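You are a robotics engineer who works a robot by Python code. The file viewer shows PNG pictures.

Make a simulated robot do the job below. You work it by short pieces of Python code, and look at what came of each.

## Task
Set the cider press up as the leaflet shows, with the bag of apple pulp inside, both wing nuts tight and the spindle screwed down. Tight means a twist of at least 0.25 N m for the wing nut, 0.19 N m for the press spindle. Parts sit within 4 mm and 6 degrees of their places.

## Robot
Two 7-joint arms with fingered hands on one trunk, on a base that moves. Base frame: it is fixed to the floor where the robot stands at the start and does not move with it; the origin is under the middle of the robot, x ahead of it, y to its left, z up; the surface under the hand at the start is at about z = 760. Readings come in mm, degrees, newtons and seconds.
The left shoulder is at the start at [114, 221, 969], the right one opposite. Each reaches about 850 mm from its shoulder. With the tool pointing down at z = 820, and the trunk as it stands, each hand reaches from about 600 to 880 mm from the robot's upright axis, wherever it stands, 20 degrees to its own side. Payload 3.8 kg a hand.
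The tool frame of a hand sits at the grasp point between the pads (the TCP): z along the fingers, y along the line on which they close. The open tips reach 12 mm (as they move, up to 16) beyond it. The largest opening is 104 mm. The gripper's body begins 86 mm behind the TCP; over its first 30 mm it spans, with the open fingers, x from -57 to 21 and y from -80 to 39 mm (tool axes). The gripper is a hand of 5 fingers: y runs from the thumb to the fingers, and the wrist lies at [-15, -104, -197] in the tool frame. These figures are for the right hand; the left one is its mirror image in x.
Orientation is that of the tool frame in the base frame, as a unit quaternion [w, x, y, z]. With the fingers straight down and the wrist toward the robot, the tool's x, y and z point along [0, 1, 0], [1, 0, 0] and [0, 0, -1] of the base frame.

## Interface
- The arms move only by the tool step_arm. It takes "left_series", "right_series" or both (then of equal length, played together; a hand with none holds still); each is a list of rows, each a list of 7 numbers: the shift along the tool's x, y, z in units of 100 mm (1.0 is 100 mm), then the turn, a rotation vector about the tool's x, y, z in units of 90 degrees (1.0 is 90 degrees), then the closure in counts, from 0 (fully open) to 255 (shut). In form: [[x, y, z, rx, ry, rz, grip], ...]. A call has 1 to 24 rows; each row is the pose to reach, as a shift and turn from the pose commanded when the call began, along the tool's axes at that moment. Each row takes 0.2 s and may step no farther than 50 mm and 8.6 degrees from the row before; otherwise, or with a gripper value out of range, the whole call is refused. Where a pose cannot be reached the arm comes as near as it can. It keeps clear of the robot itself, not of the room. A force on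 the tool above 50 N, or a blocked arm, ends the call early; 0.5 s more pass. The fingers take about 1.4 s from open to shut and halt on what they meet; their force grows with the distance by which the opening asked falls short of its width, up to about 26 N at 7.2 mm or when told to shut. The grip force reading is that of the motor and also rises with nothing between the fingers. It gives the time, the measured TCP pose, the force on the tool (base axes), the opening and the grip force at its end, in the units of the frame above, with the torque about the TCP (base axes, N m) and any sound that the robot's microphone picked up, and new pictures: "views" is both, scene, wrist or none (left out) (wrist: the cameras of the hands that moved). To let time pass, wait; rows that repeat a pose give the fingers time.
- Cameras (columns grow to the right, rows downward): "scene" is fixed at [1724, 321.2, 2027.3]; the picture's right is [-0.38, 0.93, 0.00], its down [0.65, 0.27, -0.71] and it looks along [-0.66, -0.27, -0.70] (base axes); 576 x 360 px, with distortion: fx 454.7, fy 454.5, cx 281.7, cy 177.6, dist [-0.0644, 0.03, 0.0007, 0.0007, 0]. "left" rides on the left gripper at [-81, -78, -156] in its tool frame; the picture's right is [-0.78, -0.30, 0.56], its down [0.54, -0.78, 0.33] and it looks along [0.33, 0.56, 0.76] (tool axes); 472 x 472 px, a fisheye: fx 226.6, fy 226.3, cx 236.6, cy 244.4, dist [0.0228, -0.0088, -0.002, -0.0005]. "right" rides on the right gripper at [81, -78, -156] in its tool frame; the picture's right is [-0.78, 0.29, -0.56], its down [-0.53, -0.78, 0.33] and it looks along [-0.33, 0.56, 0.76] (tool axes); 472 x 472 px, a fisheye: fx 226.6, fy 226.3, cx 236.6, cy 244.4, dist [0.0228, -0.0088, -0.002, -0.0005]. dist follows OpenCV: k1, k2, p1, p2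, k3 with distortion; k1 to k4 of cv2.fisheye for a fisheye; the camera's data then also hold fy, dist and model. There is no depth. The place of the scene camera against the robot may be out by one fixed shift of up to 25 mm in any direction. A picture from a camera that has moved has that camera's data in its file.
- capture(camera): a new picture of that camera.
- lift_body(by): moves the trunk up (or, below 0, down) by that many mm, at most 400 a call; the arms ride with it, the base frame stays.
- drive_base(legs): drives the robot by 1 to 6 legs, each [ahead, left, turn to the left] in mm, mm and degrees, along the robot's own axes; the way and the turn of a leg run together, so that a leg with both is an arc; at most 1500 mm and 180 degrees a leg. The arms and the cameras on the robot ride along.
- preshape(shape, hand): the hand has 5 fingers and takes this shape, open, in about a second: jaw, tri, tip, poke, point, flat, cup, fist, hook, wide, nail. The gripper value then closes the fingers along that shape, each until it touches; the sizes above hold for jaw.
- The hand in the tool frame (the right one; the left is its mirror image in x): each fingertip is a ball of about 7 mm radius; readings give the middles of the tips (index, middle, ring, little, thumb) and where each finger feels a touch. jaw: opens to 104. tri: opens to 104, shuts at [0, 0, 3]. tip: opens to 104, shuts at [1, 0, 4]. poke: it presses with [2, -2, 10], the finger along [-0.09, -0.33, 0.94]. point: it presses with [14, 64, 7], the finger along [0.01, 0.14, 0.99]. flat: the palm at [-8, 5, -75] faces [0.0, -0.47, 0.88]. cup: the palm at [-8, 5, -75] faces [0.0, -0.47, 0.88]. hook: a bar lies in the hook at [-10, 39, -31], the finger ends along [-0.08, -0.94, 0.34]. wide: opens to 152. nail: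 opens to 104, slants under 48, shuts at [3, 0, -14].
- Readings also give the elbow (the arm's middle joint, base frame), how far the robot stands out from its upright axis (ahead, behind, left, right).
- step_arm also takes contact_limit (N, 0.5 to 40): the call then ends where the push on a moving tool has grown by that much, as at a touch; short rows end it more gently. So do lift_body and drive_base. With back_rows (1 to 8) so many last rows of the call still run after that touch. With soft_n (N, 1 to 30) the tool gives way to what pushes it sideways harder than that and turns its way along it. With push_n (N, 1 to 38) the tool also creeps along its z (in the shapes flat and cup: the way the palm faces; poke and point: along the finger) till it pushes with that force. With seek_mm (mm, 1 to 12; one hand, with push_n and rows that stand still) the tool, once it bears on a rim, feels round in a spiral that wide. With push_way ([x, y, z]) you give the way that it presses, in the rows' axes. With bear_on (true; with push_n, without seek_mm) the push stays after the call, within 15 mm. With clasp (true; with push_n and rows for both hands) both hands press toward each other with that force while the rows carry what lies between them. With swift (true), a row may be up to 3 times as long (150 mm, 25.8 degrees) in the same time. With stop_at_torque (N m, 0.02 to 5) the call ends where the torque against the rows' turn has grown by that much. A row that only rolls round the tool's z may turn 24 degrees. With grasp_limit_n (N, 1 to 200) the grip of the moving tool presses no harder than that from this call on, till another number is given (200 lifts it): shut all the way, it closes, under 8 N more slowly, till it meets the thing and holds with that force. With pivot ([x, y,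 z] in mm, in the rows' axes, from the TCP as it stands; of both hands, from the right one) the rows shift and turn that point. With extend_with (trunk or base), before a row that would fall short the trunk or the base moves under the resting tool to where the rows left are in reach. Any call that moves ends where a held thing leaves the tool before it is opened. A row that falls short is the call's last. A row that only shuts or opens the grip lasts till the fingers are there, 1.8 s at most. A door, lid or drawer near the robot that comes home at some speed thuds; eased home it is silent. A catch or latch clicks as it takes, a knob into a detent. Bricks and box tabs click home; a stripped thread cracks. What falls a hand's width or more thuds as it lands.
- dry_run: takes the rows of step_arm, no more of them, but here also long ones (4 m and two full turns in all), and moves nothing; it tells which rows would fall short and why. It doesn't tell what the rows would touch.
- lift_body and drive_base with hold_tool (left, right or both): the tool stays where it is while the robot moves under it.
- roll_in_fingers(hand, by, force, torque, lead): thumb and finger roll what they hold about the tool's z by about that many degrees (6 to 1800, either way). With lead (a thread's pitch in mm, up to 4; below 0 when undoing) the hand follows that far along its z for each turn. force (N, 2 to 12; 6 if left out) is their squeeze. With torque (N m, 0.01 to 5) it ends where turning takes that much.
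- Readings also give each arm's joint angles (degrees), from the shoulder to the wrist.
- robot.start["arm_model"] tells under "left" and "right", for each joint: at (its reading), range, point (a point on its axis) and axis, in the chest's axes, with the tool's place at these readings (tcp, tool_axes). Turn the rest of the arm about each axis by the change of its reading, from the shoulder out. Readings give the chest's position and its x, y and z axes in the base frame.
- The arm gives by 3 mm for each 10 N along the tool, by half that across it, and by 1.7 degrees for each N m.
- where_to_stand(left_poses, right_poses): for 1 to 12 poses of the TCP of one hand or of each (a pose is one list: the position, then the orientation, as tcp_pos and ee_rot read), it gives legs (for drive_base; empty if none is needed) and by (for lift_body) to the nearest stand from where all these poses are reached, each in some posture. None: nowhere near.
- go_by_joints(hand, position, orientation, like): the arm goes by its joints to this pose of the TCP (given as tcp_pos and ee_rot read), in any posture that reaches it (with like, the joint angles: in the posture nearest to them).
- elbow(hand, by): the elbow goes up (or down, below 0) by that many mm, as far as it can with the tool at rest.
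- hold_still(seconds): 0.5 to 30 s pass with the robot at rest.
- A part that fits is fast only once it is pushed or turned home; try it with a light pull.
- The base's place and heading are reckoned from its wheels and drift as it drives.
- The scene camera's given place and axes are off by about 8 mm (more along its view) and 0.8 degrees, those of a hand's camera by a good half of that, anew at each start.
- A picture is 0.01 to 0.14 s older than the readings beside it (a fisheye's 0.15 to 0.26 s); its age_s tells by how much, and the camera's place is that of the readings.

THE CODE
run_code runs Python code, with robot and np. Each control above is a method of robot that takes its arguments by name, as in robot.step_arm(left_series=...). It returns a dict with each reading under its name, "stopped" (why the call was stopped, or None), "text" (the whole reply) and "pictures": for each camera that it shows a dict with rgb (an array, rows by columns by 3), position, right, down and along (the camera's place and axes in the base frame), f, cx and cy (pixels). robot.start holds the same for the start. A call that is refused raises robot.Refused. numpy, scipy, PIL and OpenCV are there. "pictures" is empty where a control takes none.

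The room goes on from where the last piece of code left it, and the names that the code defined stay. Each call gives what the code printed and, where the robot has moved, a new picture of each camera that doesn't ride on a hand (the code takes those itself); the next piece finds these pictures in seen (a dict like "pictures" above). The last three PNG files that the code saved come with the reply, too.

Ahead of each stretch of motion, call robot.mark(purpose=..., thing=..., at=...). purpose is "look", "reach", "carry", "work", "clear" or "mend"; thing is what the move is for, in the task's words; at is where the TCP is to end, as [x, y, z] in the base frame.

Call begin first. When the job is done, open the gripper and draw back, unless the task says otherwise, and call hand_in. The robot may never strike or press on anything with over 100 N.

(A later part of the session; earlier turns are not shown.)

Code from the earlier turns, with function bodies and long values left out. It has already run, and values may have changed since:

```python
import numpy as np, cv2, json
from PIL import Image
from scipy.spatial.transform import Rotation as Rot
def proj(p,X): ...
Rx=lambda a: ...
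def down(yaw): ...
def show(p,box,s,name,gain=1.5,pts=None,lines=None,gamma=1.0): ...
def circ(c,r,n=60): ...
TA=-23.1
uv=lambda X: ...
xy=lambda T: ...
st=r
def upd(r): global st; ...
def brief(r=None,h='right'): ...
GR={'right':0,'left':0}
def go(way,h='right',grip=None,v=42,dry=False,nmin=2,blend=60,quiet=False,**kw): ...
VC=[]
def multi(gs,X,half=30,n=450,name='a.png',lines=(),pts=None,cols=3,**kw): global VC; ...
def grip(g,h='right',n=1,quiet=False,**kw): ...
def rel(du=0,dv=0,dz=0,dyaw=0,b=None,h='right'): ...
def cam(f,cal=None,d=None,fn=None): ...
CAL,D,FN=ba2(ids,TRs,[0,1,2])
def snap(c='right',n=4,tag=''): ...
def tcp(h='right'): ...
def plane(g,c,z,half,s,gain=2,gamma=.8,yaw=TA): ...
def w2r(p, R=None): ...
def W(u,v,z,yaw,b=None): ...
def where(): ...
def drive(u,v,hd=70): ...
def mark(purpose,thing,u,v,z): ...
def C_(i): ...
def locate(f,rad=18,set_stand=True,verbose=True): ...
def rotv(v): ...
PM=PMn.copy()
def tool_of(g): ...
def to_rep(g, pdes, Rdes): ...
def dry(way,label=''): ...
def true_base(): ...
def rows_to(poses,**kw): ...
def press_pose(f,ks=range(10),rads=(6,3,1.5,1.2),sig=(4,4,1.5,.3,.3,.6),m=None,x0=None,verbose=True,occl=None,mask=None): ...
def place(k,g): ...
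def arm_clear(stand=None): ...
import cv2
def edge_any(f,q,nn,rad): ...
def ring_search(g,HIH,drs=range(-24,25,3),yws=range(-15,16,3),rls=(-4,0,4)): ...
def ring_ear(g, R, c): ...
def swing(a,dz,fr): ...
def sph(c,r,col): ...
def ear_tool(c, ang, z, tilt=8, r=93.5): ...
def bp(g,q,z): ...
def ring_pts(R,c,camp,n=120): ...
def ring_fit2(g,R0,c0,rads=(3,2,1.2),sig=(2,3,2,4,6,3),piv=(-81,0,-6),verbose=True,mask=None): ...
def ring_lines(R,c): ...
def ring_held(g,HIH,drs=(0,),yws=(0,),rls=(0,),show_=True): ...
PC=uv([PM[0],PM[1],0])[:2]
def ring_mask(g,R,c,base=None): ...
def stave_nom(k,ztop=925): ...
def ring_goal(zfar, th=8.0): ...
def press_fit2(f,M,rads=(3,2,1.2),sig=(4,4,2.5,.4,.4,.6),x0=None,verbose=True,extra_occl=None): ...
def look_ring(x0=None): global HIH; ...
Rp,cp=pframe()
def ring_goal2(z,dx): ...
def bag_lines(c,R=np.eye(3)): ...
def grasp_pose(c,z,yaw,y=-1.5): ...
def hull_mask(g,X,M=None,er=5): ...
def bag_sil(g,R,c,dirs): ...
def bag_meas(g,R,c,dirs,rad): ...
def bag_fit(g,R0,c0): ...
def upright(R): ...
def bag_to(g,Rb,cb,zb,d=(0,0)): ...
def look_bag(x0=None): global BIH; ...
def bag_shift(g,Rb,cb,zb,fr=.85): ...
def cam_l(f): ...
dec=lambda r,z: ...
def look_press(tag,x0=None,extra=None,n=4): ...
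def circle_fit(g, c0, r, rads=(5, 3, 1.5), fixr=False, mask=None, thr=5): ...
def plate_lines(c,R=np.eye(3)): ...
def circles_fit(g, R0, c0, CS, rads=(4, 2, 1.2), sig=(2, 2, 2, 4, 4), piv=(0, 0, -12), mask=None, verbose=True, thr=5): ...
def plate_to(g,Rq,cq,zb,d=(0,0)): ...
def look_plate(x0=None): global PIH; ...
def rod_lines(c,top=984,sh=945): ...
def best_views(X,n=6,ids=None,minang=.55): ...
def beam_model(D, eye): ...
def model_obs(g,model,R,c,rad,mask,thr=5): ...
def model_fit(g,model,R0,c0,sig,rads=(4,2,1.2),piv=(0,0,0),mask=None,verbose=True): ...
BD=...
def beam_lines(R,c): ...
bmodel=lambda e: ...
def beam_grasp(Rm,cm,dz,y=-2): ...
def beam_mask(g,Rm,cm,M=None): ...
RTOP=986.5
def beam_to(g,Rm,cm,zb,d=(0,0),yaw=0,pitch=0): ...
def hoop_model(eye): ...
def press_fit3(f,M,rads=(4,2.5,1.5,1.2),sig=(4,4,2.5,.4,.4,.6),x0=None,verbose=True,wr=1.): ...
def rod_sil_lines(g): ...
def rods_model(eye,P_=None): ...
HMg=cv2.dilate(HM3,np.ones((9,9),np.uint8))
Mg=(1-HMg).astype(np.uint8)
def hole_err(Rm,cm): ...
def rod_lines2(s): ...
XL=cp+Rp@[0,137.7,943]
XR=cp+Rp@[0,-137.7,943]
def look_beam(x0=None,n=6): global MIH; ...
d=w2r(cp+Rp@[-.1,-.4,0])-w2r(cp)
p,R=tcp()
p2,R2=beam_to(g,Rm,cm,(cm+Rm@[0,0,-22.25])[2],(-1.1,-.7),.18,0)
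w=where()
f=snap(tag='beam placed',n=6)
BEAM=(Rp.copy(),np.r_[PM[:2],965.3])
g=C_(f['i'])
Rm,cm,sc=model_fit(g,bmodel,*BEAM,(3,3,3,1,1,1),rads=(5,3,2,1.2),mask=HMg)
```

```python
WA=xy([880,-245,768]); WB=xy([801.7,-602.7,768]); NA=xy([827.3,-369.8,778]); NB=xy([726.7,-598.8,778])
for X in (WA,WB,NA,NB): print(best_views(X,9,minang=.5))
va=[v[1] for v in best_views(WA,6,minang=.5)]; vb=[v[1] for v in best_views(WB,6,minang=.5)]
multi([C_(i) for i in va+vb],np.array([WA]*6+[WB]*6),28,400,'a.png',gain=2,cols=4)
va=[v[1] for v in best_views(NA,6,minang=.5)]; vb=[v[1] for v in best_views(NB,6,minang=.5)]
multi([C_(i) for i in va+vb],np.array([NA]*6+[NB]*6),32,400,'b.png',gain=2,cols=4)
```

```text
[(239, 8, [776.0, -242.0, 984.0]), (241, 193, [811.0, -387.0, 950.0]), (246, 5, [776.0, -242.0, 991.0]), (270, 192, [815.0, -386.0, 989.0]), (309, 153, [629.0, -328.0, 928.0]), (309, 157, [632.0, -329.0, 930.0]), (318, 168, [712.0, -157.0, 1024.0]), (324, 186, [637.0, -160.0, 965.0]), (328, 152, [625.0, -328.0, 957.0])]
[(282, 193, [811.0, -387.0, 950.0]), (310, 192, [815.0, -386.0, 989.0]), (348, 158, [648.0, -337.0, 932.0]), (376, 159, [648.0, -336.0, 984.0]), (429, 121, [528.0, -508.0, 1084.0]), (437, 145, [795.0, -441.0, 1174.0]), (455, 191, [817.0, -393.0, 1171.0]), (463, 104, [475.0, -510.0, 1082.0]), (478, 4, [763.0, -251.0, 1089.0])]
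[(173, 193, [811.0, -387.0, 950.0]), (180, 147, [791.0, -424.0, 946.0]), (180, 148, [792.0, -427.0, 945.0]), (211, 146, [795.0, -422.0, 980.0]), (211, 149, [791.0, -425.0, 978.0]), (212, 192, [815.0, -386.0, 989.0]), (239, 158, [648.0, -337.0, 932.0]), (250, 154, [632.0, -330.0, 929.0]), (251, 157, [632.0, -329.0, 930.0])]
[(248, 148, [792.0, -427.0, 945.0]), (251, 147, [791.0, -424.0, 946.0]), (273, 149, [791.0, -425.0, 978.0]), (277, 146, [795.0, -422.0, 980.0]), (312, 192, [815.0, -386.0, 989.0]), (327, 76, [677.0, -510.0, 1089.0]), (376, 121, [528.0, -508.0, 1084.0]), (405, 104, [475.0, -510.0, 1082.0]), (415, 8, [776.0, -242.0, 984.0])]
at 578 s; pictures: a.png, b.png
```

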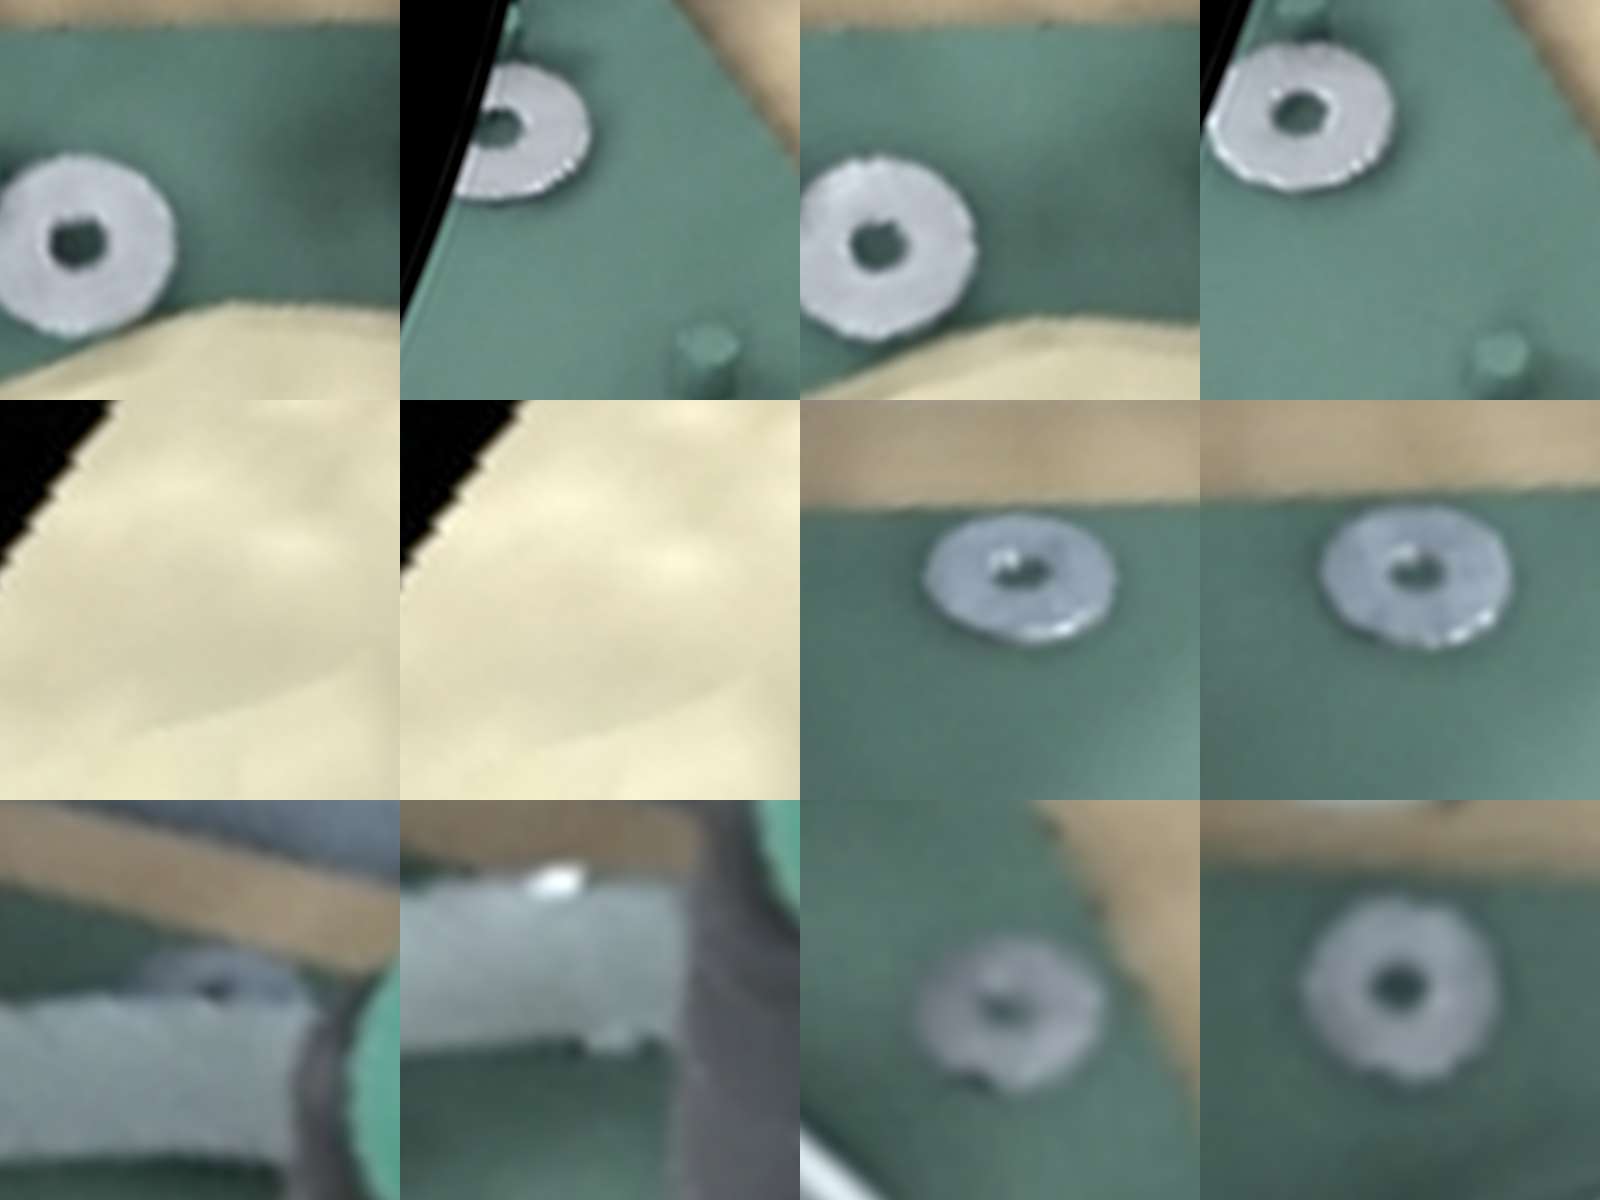

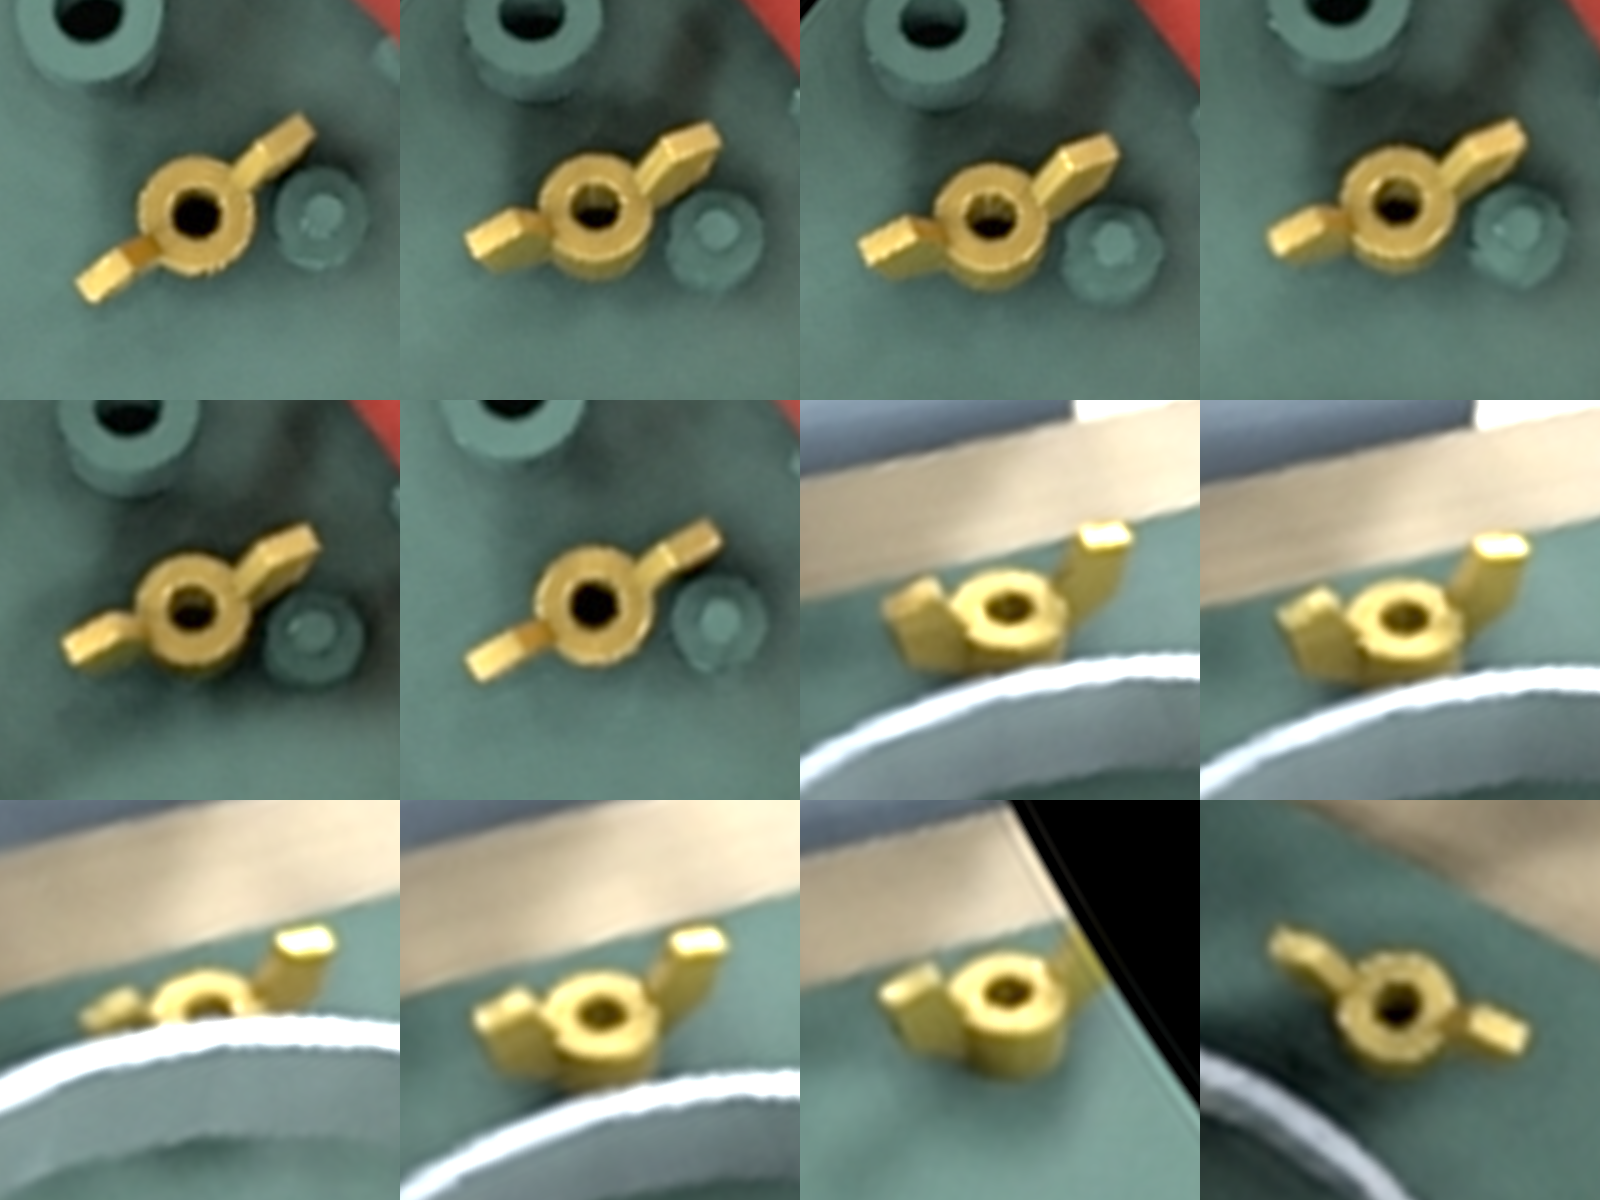

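```python
Z0=np.zeros((472,472),np.uint8)
for i in (5,8,167,168,166,191,192,183):
    c,r_,n=circle_fit(C_(i),xy([874,-221,765]),13.5,rads=(8,4,2,1.2),mask=Z0); print(i,uv(c).round(1),round(r_,2),n)
for i in (145,191,192,193,121):
    c,r_,n=circle_fit(C_(i),xy([802,-603,765]),13.5,rads=(6,3,1.2),mask=Z0); print(i,uv(c).round(1),round(r_,2),n)
ims=[plane(C_(i),xy([860,-240,0]),765,70,4.5,gain=2) for i in (191,166)]
Image.fromarray(np.hstack(ims)).save('a.png')
```

```text
5 [ 874.8 -227.8  765. ] 13.42 90
8 [ 875.1 -227.8  765. ] 13.53 90
167 [ 874.8 -224.7  765. ] 13.13 90
168 [ 876.8 -226.3  765. ] 13.19 90
166 [ 875.6 -227.9  765. ] 13.12 90
191 [ 873.6 -228.3  765. ] 13.25 90
192 [ 874.  -222.9  765. ] 13.53 83
183 [ 875.5 -230.   765. ] 13.58 90
145 [ 801.5 -605.8  765. ] 13.17 90
191 [ 800.4 -607.9  765. ] 13.13 90
192 [ 798.6 -610.9  765. ] 13.56 90
193 [ 798.2 -611.8  765. ] 13.69 90
121 [ 801.7 -604.5  765. ] 12.68 90
at 578 s; pictures: a.png
```

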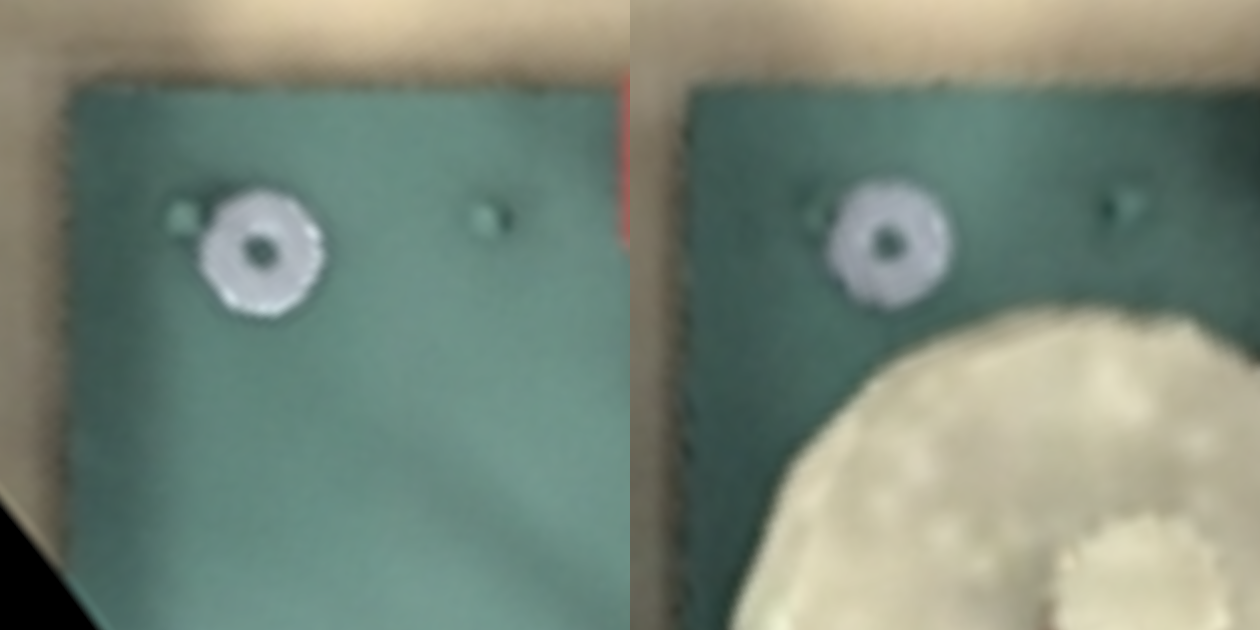

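```python
WAc=np.array([875,-228.]); mark('reach','washer',*WAc,768)
r=upd(robot.preshape(shape='nail',hand='right')); GR['right']=0; print(st['right_opening'],st['right_fingertips'])
S=(30,-290); b=true_base(); t=WAc-S+b[:2]
way=[W(*t,1035,-19)]; dry(way+[W(*t,765,-19)])
go(way,grip=160,nmin=6,quiet=True); print(st['stopped'],st['right_joint angles'],st['right_opening'],st['right_fingertips']); arm_clear()
drive(*S); f=snap(tag='mat washer',n=4); locate(f,rad=25); g=C_(f['i']); print(where(),true_base(),st['right_opening'],st['right_fingertips'])
c,r_,n=circle_fit(g,xy([*WAc,765]),13.4,rads=(6,3,1.2),mask=Z0); print(uv(c),r_,n)
tp,tR=tool_of(g); show(f,(0,0,472,472),2.2,'a.png',gain=1.6,pts=[tp+tR@np.array(t) for t in st['right_fingertips']]+[c])
```

```text
100.8 [[1.2, 56.7, 2.4], [-9.3, -4.1, -43.2], [-25.2, -6.9, -55.8], [-36.5, -8.9, -61.9], [0.4, -59.0, 1.9]]
 7 every row is in reach
None [6.1, 72.6, 29.4, 72.8, 30.2, -92.0, 55.7] 39.9 [[2.0, 25.3, -14.1], [-9.3, -4.0, -48.2], [-25.2, -6.9, -55.8], [-36.5, -8.9, -61.9], [0.9, -27.1, -14.4]]
elbow [ 458.  317. 1124.] to leaflet 161 lowest over table 1124
t 584.8 stop None | uv [ 924.7  -86.6 1030. ] yaw -10.3 zaxis [ 0.    0.01 -1.  ] F [-0.7, 0.0, -0.3] T [0.04, 0.02, 0.0] open 39.0 gf 0.2
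   q [5.9, 72.2, 30.1, 73.0, 30.0, -91.8, 55.1] elbow [ 605. -311. 1120.] base [-13.8, -290.6, 55.8] chestz 1196.6
base [ 101.32 -272.71   78.9 ] sid 31
frame 201 inl 146 near 0 med 0.49 drift [-103.22 -124.35   -9.61] fn [ 0.    0.01  0.92 -0.07 -0.17 -0.  ]
[ 877.78 -242.06 1028.5   -19.95] [  35.66 -287.58   69.29] 39.0 [[2.0, 27.6, -13.4], [-9.1, -3.2, -47.0], [-24.4, -6.6, -54.9], [-36.1, -8.0, -62.0], [0.9, -27.1, -14.4]]
[ 874.68 -229.07  765.  ] 13.163011769665435 87
at 585 s; pictures: scene, a.png
```

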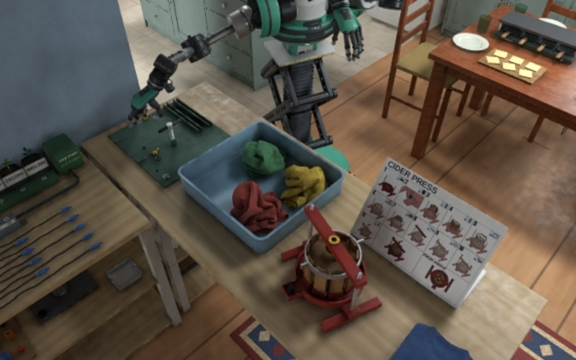

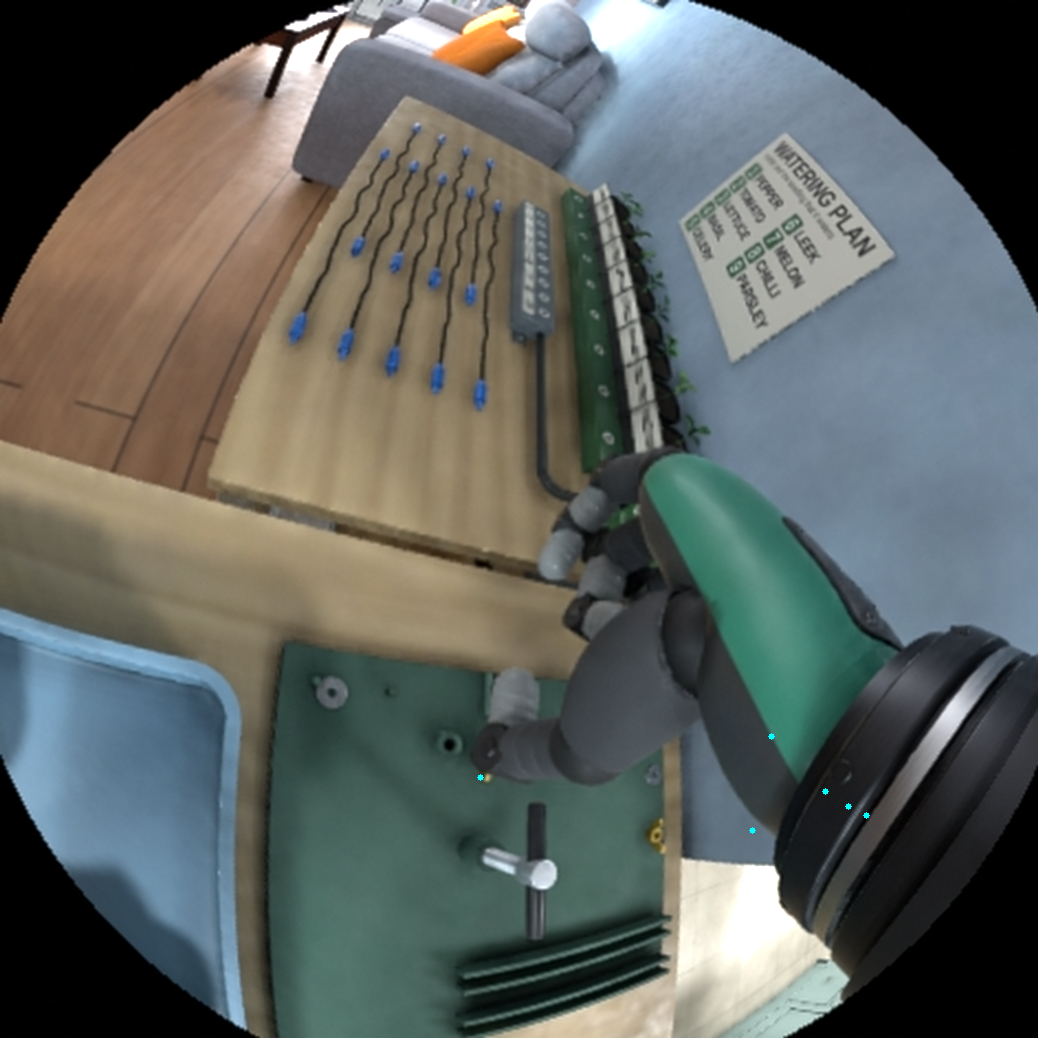

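```python
def pinch_pose(c,z,yaw,off=(1.5,1,-14)):
    # pose that puts the tool point off at (c,z)
    R=down(TA+yaw); return xy([c[0],c[1],z])-R@np.array(off,float),R
wa=uv(c)[:2]
go([to_rep(g,*pinch_pose(wa,797,-19))],v=36,quiet=True); print(st['stopped'],st['right_joint angles'],st['right_opening'],st['right_fingertips'])
f=snap(tag='washer hover',n=4); FN[f['i']]=FN[g['i']].copy(); g=C_(f['i']); tp,tR=tool_of(g)
c,r_,n=circle_fit(g,xy([*wa,765]),13.4,rads=(7,4,2,1.2),mask=Z0); print(uv(c),r_,n,tR.T@(c-tp))
multi([g],c+[0,0,12],50,900,'a.png',gain=1.8,lines=[circ(c,r_),circ(c,4.3)],pts=[tp+tR@np.array(t) for t in st['right_fingertips']])
```

```text
None [9.2, 54.9, 13.8, 58.3, 18.7, -65.9, 63.2] 38.8 [[2.0, 27.6, -13.4], [-9.1, -3.2, -47.0], [-24.4, -6.6, -54.9], [-36.1, -8.0, -62.0], [0.9, -27.1, -14.4]]
[ 876.5  -229.23  765.  ] 13.695226880987864 79 [-2.05  1.64 24.05]
at 588 s; pictures: scene, a.png
```

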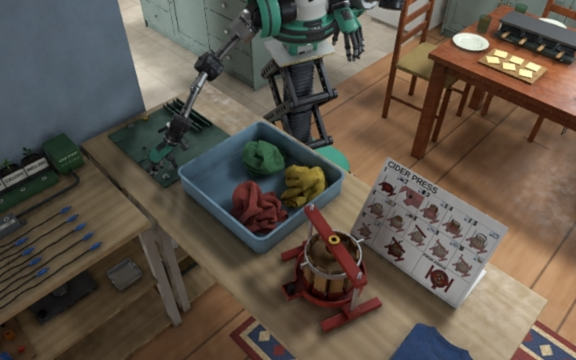

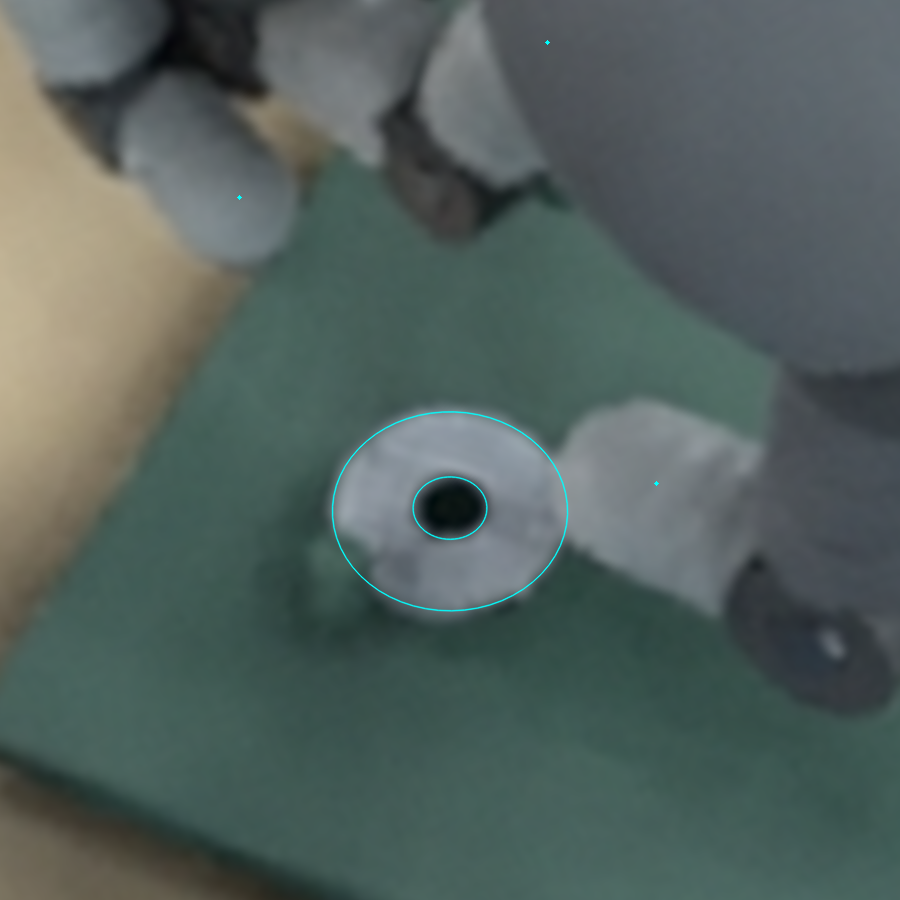

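```python
def nail_pick(g,wt,lim=5,aim=(1.7,1.2)):
    # wt: the thing's middle on the surface, in tool axes
    dx,dy=wt[0]-aim[0],wt[1]-aim[1]; dz=wt[2]+7-4; G=GR['right']
    upd(robot.step_arm(right_series=[[dx*a/100,dy*a/100,dz*b/100,0,0,0,G] for a,b in ((.7,.3),(1,.7),(1,1))])); print(st['stopped'],st['right_force'],st['right_tcp_pos'],st.get('right_touch'))
    upd(robot.step_arm(right_series=[[0,0,0,0,0,0,G]]*4,push_n=3)); print(st['stopped'],st['right_force'],st['right_tcp_pos'],st.get('right_touch'))
nail_pick(g,(-.85,.45,24.3))
f=snap(tag='washer down',n=3); FN[f['i']]=FN[g['i']].copy(); g=C_(f['i']); tp,tR=tool_of(g); print(st['text'].split('\n')[-1],st['right_fingertips'])
c,r_,n=circle_fit(g,np.r_[c[:2],768],13.4,rads=(5,3,1.2),mask=Z0); print(uv(c),r_,n,tR.T@(c-tp))
multi([g],c+[0,0,6],45,900,'a.png',gain=1.8,lines=[circ(c,r_),circ(c,4.3)],pts=[tp+tR@np.array(t) for t in st['right_fingertips']])
```

```text
None [0.1, -0.3, 0.5] [811.7, -430.4, 762.3] None
None [2.2, -0.4, 3.9] [812.3, -430.6, 762.9] [[5.3, 23.1, -7.7], None, None, None, None]
chest axes: [[0.5598, 0.8232, -0.0949], [-0.8269, 0.5623, -0.0002], [0.0532, 0.0786, 0.9955]] [[2.1, 26.5, -14.1], [-9.1, -3.2, -47.0], [-24.4, -6.6, -54.9], [-36.1, -8.0, -62.0], [0.9, -27.1, -14.4]]
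[ 873.94 -226.01  768.  ] 13.21783547823121 83 [ 4.26 -0.56 -6.06]
at 590 s; pictures: scene, a.png
```

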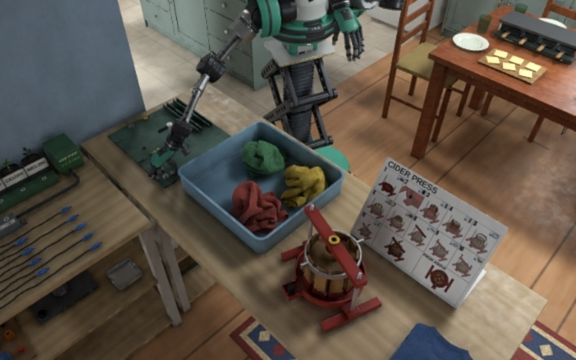

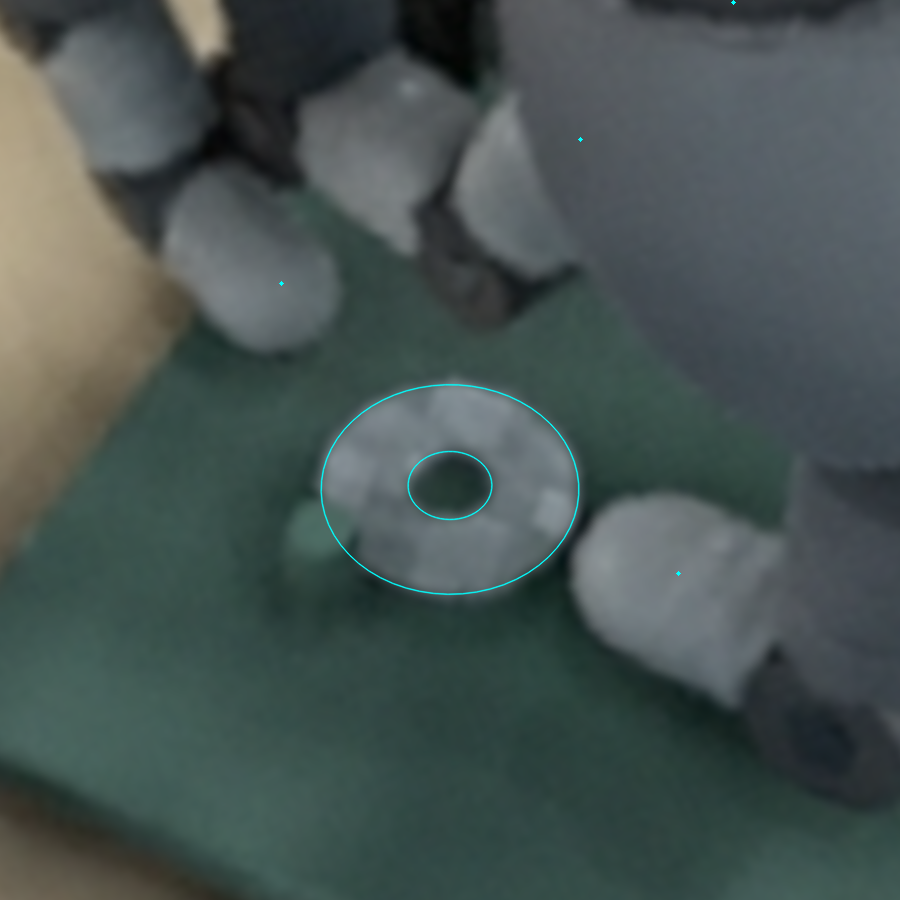

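```python
G=GR['right']
upd(robot.step_arm(right_series=[[.012,-.004,-.012,0,0,0,G],[.025,-.008,-.002,0,0,0,G]]))
upd(robot.step_arm(right_series=[[0,0,0,0,0,0,255]],push_n=3,grasp_limit_n=5)); GR['right']=255; brief()
mark('carry','washer',814,655,970)
upd(robot.step_arm(right_series=[[0,0,-.08*k_,0,0,0,255] for k_ in (1,2,3)])); brief(); print(st['right_fingertips'])
f=snap(tag='washer lifted',n=4); FN[f['i']]=FN[g['i']].copy(); g=C_(f['i']); tp,tR=tool_of(g)
multi([g],tp+tR@[2,0,-10],45,900,'a.png',gain=1.8,pts=[tp+tR@np.array(t) for t in st['right_fingertips']])
```

```text
t 591.5 stop None | uv [914.3 -75.  762.8] yaw -9.3 zaxis [-0.01 -0.   -1.  ] F [-1.1, -0.1, 2.3] T [-0.02, -0.03, 0.03] open 20.5 gf 4.9
   q [10.8, 52.8, 11.9, 54.8, 16.9, -62.5, 64.0] elbow [ 564. -281. 1024.] base [-13.7, -290.3, 55.8] chestz 1195.7
   >> right_touch: [[2.6, 10.8, -9.0], -, -, -, [-0.2, -14.7, -8.2]]
   >> right joints allow a turn about the tool's z of: [30.0, -70.0]
t 592.6 stop None | uv [914.7 -74.5 785.5] yaw -9.3 zaxis [-0.01 -0.   -1.  ] F [0.5, -0.7, 0.0] T [0.01, 0.0, 0.0] open 19.6 gf 3.3
   q [8.1, 54.3, 14.5, 59.3, 18.2, -66.0, 63.7] elbow [ 567. -293. 1030.] base [-13.7, -290.3, 55.8] chestz 1195.7
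   >> right_touch: [[-0.1, 10.9, -7.6], -, -, -, [-1.2, -13.1, -7.1]]
   >> right joints allow a turn about the tool's z of: [40.0, -80.0]
[[2.8, 15.7, -13.7], [-7.6, -2.9, -54.2], [-24.8, -6.2, -63.0], [-36.5, -6.7, -66.7], [3.0, -19.6, -15.2]]
at 593 s; pictures: scene, a.png
```

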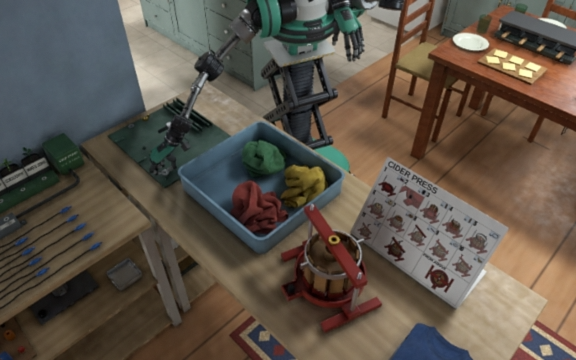

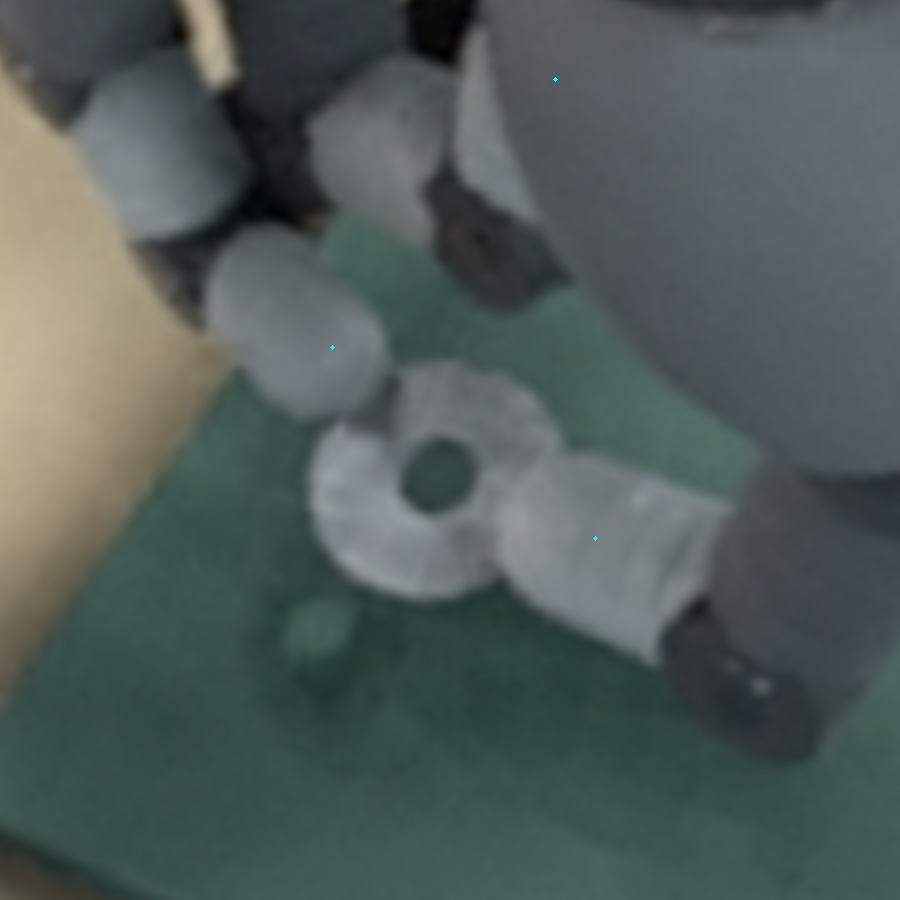

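```python
import inspect
f=snap('right',4,'washerA held'); g=cam(f); tp,tR=tool_of(g)
print(f['i'],f['sid'],where(),true_base(),st['right_opening'],st['right_fingertips'],st.get('right_touch'))
print(BD,XL,XR,RTOP,uv(XL),uv(XR),BEAM)
Xw=tp+tR@np.array([3,0,-6.])
multi([g],Xw,half=25,n=800,name='a.png',gain=1.6)
show(g,(0,0,472,472),2,'b.png',gain=1.3)
```

```text
205 31 [ 872.07 -227.6   783.5   -18.71] [  35.68 -287.27   69.29] 19.6 [[2.8, 15.7, -13.7], [-7.6, -2.9, -54.2], [-24.8, -6.2, -63.0], [-36.5, -6.7, -66.7], [3.0, -19.6, -15.2]] [[-0.1, 10.9, -7.6], None, None, None, [-1.2, -13.1, -7.1]]
[156.05  16.96  22.25 137.7    4.44  15.18   8.19   7.98] [1006.04  283.31  943.  ] [820.66  79.65 943.  ] 986.5 [814.23 655.31 943.  ] [723.61 395.24 943.  ] (array([[ 0.74,  0.67,  0.  ],
       [-0.67,  0.74, -0.  ],
       [-0.  ,  0.  ,  1.  ]]), array([913.35, 181.48, 965.3 ]))
at 593 s; pictures: a.png, b.png
```

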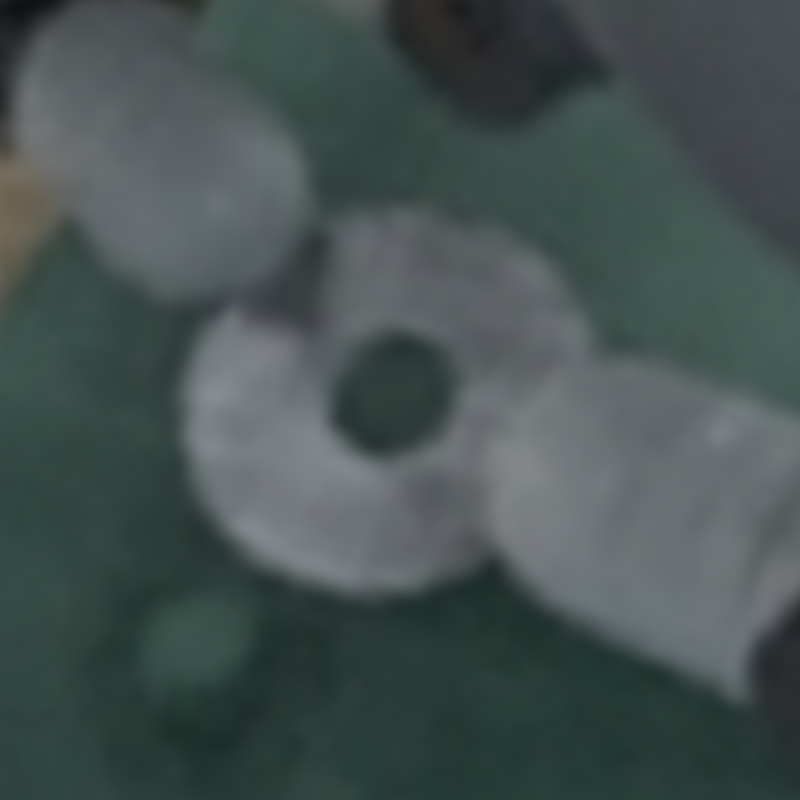

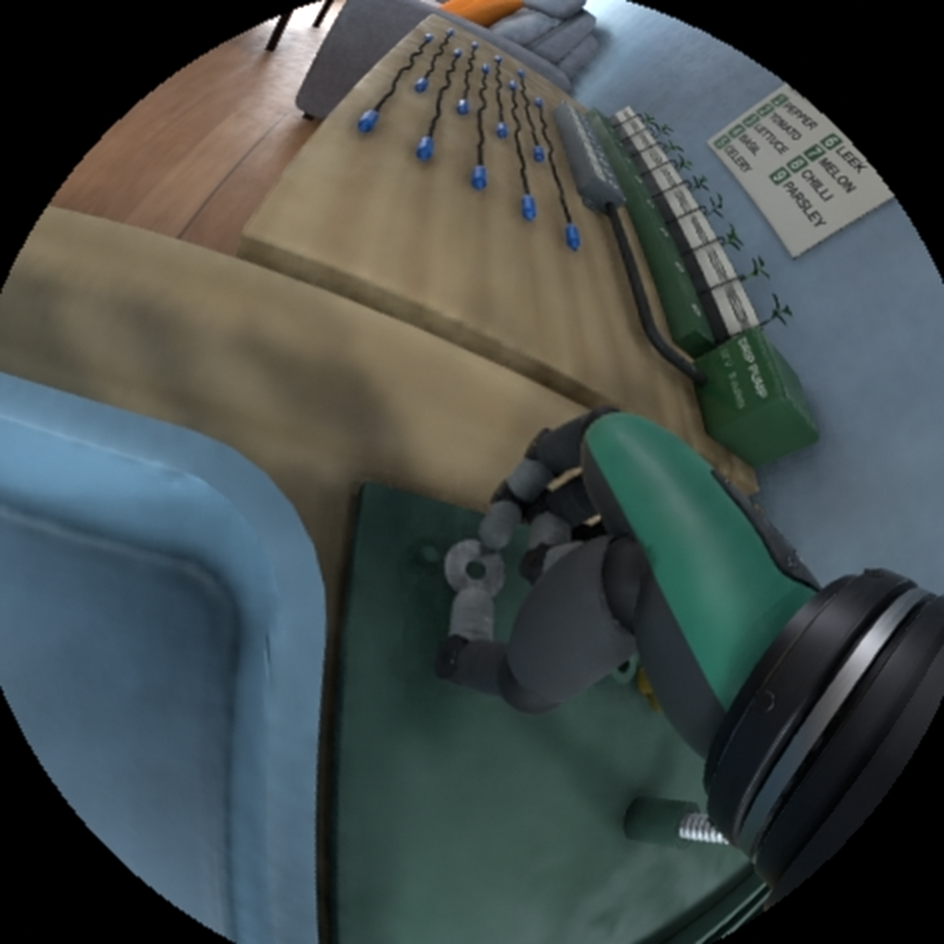

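```python
def wash_fit(g,t0=(3,-1,-7),tilt=(0,0),rads=(5,3,2,1.2),sig=(3,3,3,15,25),verbose=True):
    tp,tR=tool_of(g); R0=tR@Rx(180)@rotv([tilt[0],tilt[1],0]); c0=tp+tR@np.array(t0,float)
    R,c=circles_fit(g,R0,c0,[(13.4,0,False),(4.3,0,False)],rads=rads,sig=sig,piv=(0,0,0),mask=WM,verbose=verbose)
    print('   tool c',(tR.T@(c-tp)).round(2),'normal in tool',(tR.T@R[:,2]).round(3)); return R,c
# mask the two fingertips
WM=np.zeros((472,472),np.uint8)
vc=VC[0]
def vpoly(pts):
    P=np.array([bp(vc,p,Xw[2]) for p in pts]); return proj(g,P).round().astype(np.int32)
cv2.fillPoly(WM,[vpoly([(0,0),(230,0),(345,220),(335,330),(220,330),(0,300)])],1)
cv2.fillPoly(WM,[vpoly([(570,340),(800,350),(800,780),(470,570),(470,430)])],1)
res=[]
for ty in (-25,-10,0,10,25):
    res.append(wash_fit(g,tilt=(0,ty)))
R,c=res[2]
a=np.radians(np.arange(0,361,6)); d=np.c_[np.cos(a),np.sin(a),0*a]
multi([g,g],Xw,half=22,n=600,name='a.png',gain=1.6,lines=[(d*13.4)@R.T+c,(d*4.3)@R.T+c])
```

```text
fit [-1.39 -2.23 -1.71  1.67 38.71] n 146 med 0.11 axis [0.1  0.22 0.97] c [ 874.  -225.7  788.4]
   tool c [ 2.46  1.23 -4.86] normal in tool [ 0.24  0.03 -0.97]
fit [-0.91 -2.24 -2.03  1.74 23.79] n 146 med 0.1 axis [0.11 0.22 0.97] c [ 874.  -225.7  788.3]
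   tool c [ 2.46  1.24 -4.84] normal in tool [ 0.24  0.03 -0.97]
fit [-0.53 -2.23 -2.14  1.74 13.87] n 146 med 0.11 axis [0.11 0.22 0.97] c [ 874.  -225.7  788.4]
   tool c [ 2.47  1.23 -4.86] normal in tool [ 0.24  0.03 -0.97]
fit [-0.13 -2.19 -2.12  1.59  3.71] n 145 med 0.1 axis [0.1  0.22 0.97] c [ 874.  -225.6  788.4]
   tool c [ 2.5   1.19 -4.94] normal in tool [ 0.24  0.03 -0.97]
fit [  0.42  -2.22  -2.12   1.59 -11.13] n 146 med 0.11 axis [0.11 0.22 0.97] c [ 874.  -225.6  788.4]
   tool c [ 2.48  1.22 -4.9 ] normal in tool [ 0.24  0.03 -0.97]
at 593 s; pictures: a.png
```

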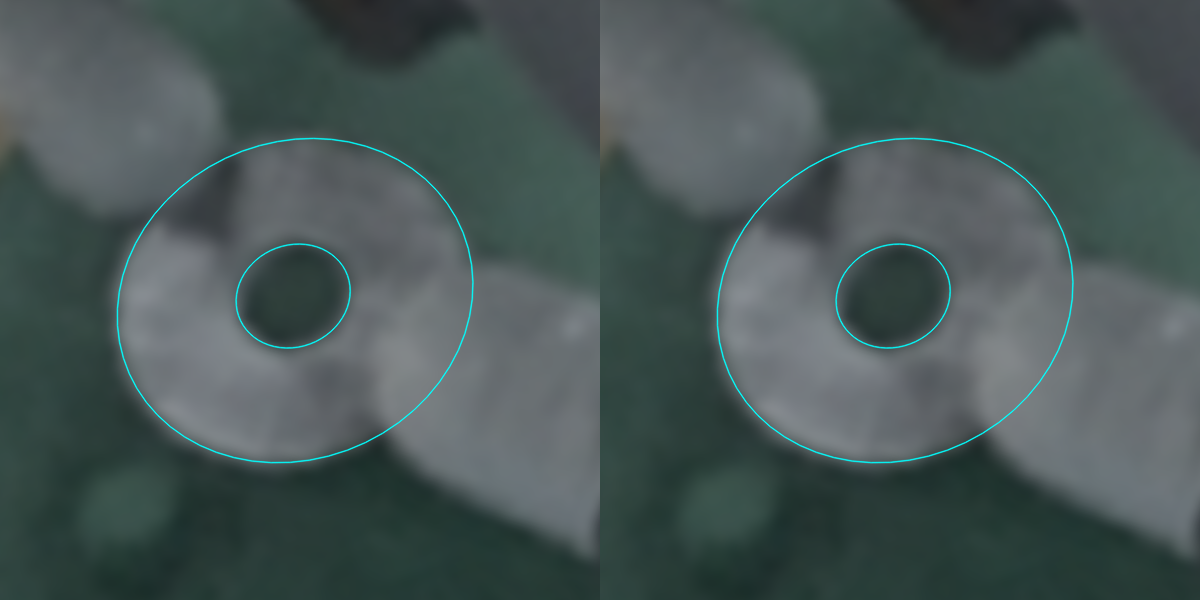

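```python
def wmodel(eye,t=2.0,ro=13.4,ri=4.3):
    a=np.radians(np.arange(0,360,4)); d=np.c_[np.cos(a),np.sin(a),0*a]; tn=np.cross([0,0,1],d); near=d[:,:2]@eye[:2]>0
    L=np.vstack([d*ro+np.c_[0*a,0*a,np.where(near,-t,0)],d*ri+np.c_[0*a,0*a,np.where(near,0,-t)]]); return L,np.vstack([tn,tn]),np.ones(len(L))
for t_,ri in ((.5,4.3),(1,4.4),(1.5,4.6),(2,4.8),(2.7,5)):
    R2,c2,s_=model_fit(g,lambda e:wmodel(e,t_,13.4,ri),R,c,(3,3,3,15,15,.01),rads=(2,1.2,1.2),mask=WM)
    print(t_,ri,(tR.T@(c2-tp)).round(2),(tR.T@R2[:,2]).round(3))
print(uv(tR[:,0]),uv(tR[:,1]),uv(tR[:,2]))
```

```text
fit [-0.33 -0.64 -1.1  -0.7   0.51 -0.  ] n 147 med 0.1 score 121.5
0.5 4.3 [ 1.89  1.84 -3.85] [ 0.25  0.02 -0.97]
fit [-0.51 -0.99 -1.6  -0.33  0.61  0.  ] n 147 med 0.19 score 119.3
1 4.4 [ 1.59  2.18 -3.4 ] [ 0.25  0.02 -0.97]
fit [-0.72 -1.46 -2.22  0.37  0.71  0.  ] n 146 med 0.19 score 111.3
1.5 4.6 [ 1.24  2.63 -2.83] [ 0.25  0.04 -0.97]
fit [-0.85 -1.81 -2.56  1.46  0.52  0.  ] n 146 med 0.2 score 95.1
2 4.8 [ 1.02  2.97 -2.53] [ 0.25  0.06 -0.97]
fit [-1.08 -2.26 -3.11  2.19  0.27 -0.  ] n 146 med 0.21 score 89.4
2.7 5 [ 0.67  3.41 -2.03] [ 0.24  0.07 -0.97]
[ 0.32  0.95 -0.  ] [ 0.95 -0.32 -0.  ] [-0. -0. -1.]
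at 593 s; pictures: none, as the robot has not moved
```

```python
nW=np.array([.245,.025,-.97]); nW/=np.linalg.norm(nW)
def level_R(yaw,n):
    R=down(TA+yaw); a=R@n; v=np.cross(a,[0,0,1]); s=np.linalg.norm(v)
    return R if s<1e-6 else Rot.from_rotvec(v/s*np.arctan2(s,a[2])).as_matrix()@R
def WR(u,v,z,R,b=None): return w2r(xy([u,v,z]),R)+(() if b is None else (b,))
RL=level_R(-19,nW); print(uv(RL[:,2]))
b=true_base()
way=[rel(0,0,70),WR(b[0]+744,b[1]+65,1030,RL)]
dry(way)
mark('carry','washer',724,395,960)
go(way,v=36)
print(st.get('right_touch')); arm_clear((-20,330))
```

```text
[ 0.1   0.22 -0.97]
 6 every row is in reach
t 594.9 stop None | uv [ 821.7  -85.6 1030.7] yaw -9.8 zaxis [ 0.07  0.24 -0.97] F [-0.4, -0.3, -0.1] T [0.03, -0.03, 0.03] open 17.7 gf 2.8
   q [-11.5, 51.4, 54.0, 108.7, 25.3, -98.9, 63.4] elbow [ 558. -357. 1031.] base [-13.7, -290.3, 55.8] chestz 1197.0
   >> right_touch: [[0.5, 11.0, -7.3], -, -, -, [-0.7, -13.1, -6.6]]
   >> right joints allow a turn about the tool's z of: [60.0, -210.0]
[[0.5, 11.0, -7.3], None, None, None, [-0.7, -13.1, -6.6]]
elbow [ 413.  171. 1030.] to leaflet 215 lowest over table 1030
at 595 s; pictures: scene
```

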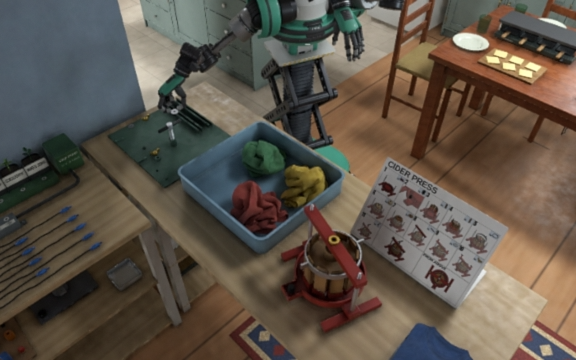

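```python
drive(-20,330)
f=snap('right',4,'washerA over right rod'); g=cam(f)
show(g,(0,0,472,472),2,'b.png',gain=1.3,lines=rod_lines2(-1)+beam_lines(BD,*BEAM) if 'BD' in inspect.signature(beam_lines).parameters or len(inspect.signature(beam_lines).parameters)==3 else rod_lines2(-1)+beam_lines(*BEAM))
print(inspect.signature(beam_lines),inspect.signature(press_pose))
```

```text
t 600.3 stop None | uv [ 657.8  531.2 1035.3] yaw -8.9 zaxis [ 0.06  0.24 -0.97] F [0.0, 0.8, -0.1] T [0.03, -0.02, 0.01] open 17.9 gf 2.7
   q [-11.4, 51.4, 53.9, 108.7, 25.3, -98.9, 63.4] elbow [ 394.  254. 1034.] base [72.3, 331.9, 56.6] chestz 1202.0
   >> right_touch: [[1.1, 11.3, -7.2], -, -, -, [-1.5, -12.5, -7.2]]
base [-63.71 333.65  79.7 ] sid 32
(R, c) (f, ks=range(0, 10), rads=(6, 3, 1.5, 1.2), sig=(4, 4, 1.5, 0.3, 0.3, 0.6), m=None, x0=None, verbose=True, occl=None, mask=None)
at 600 s; pictures: scene, b.png
```

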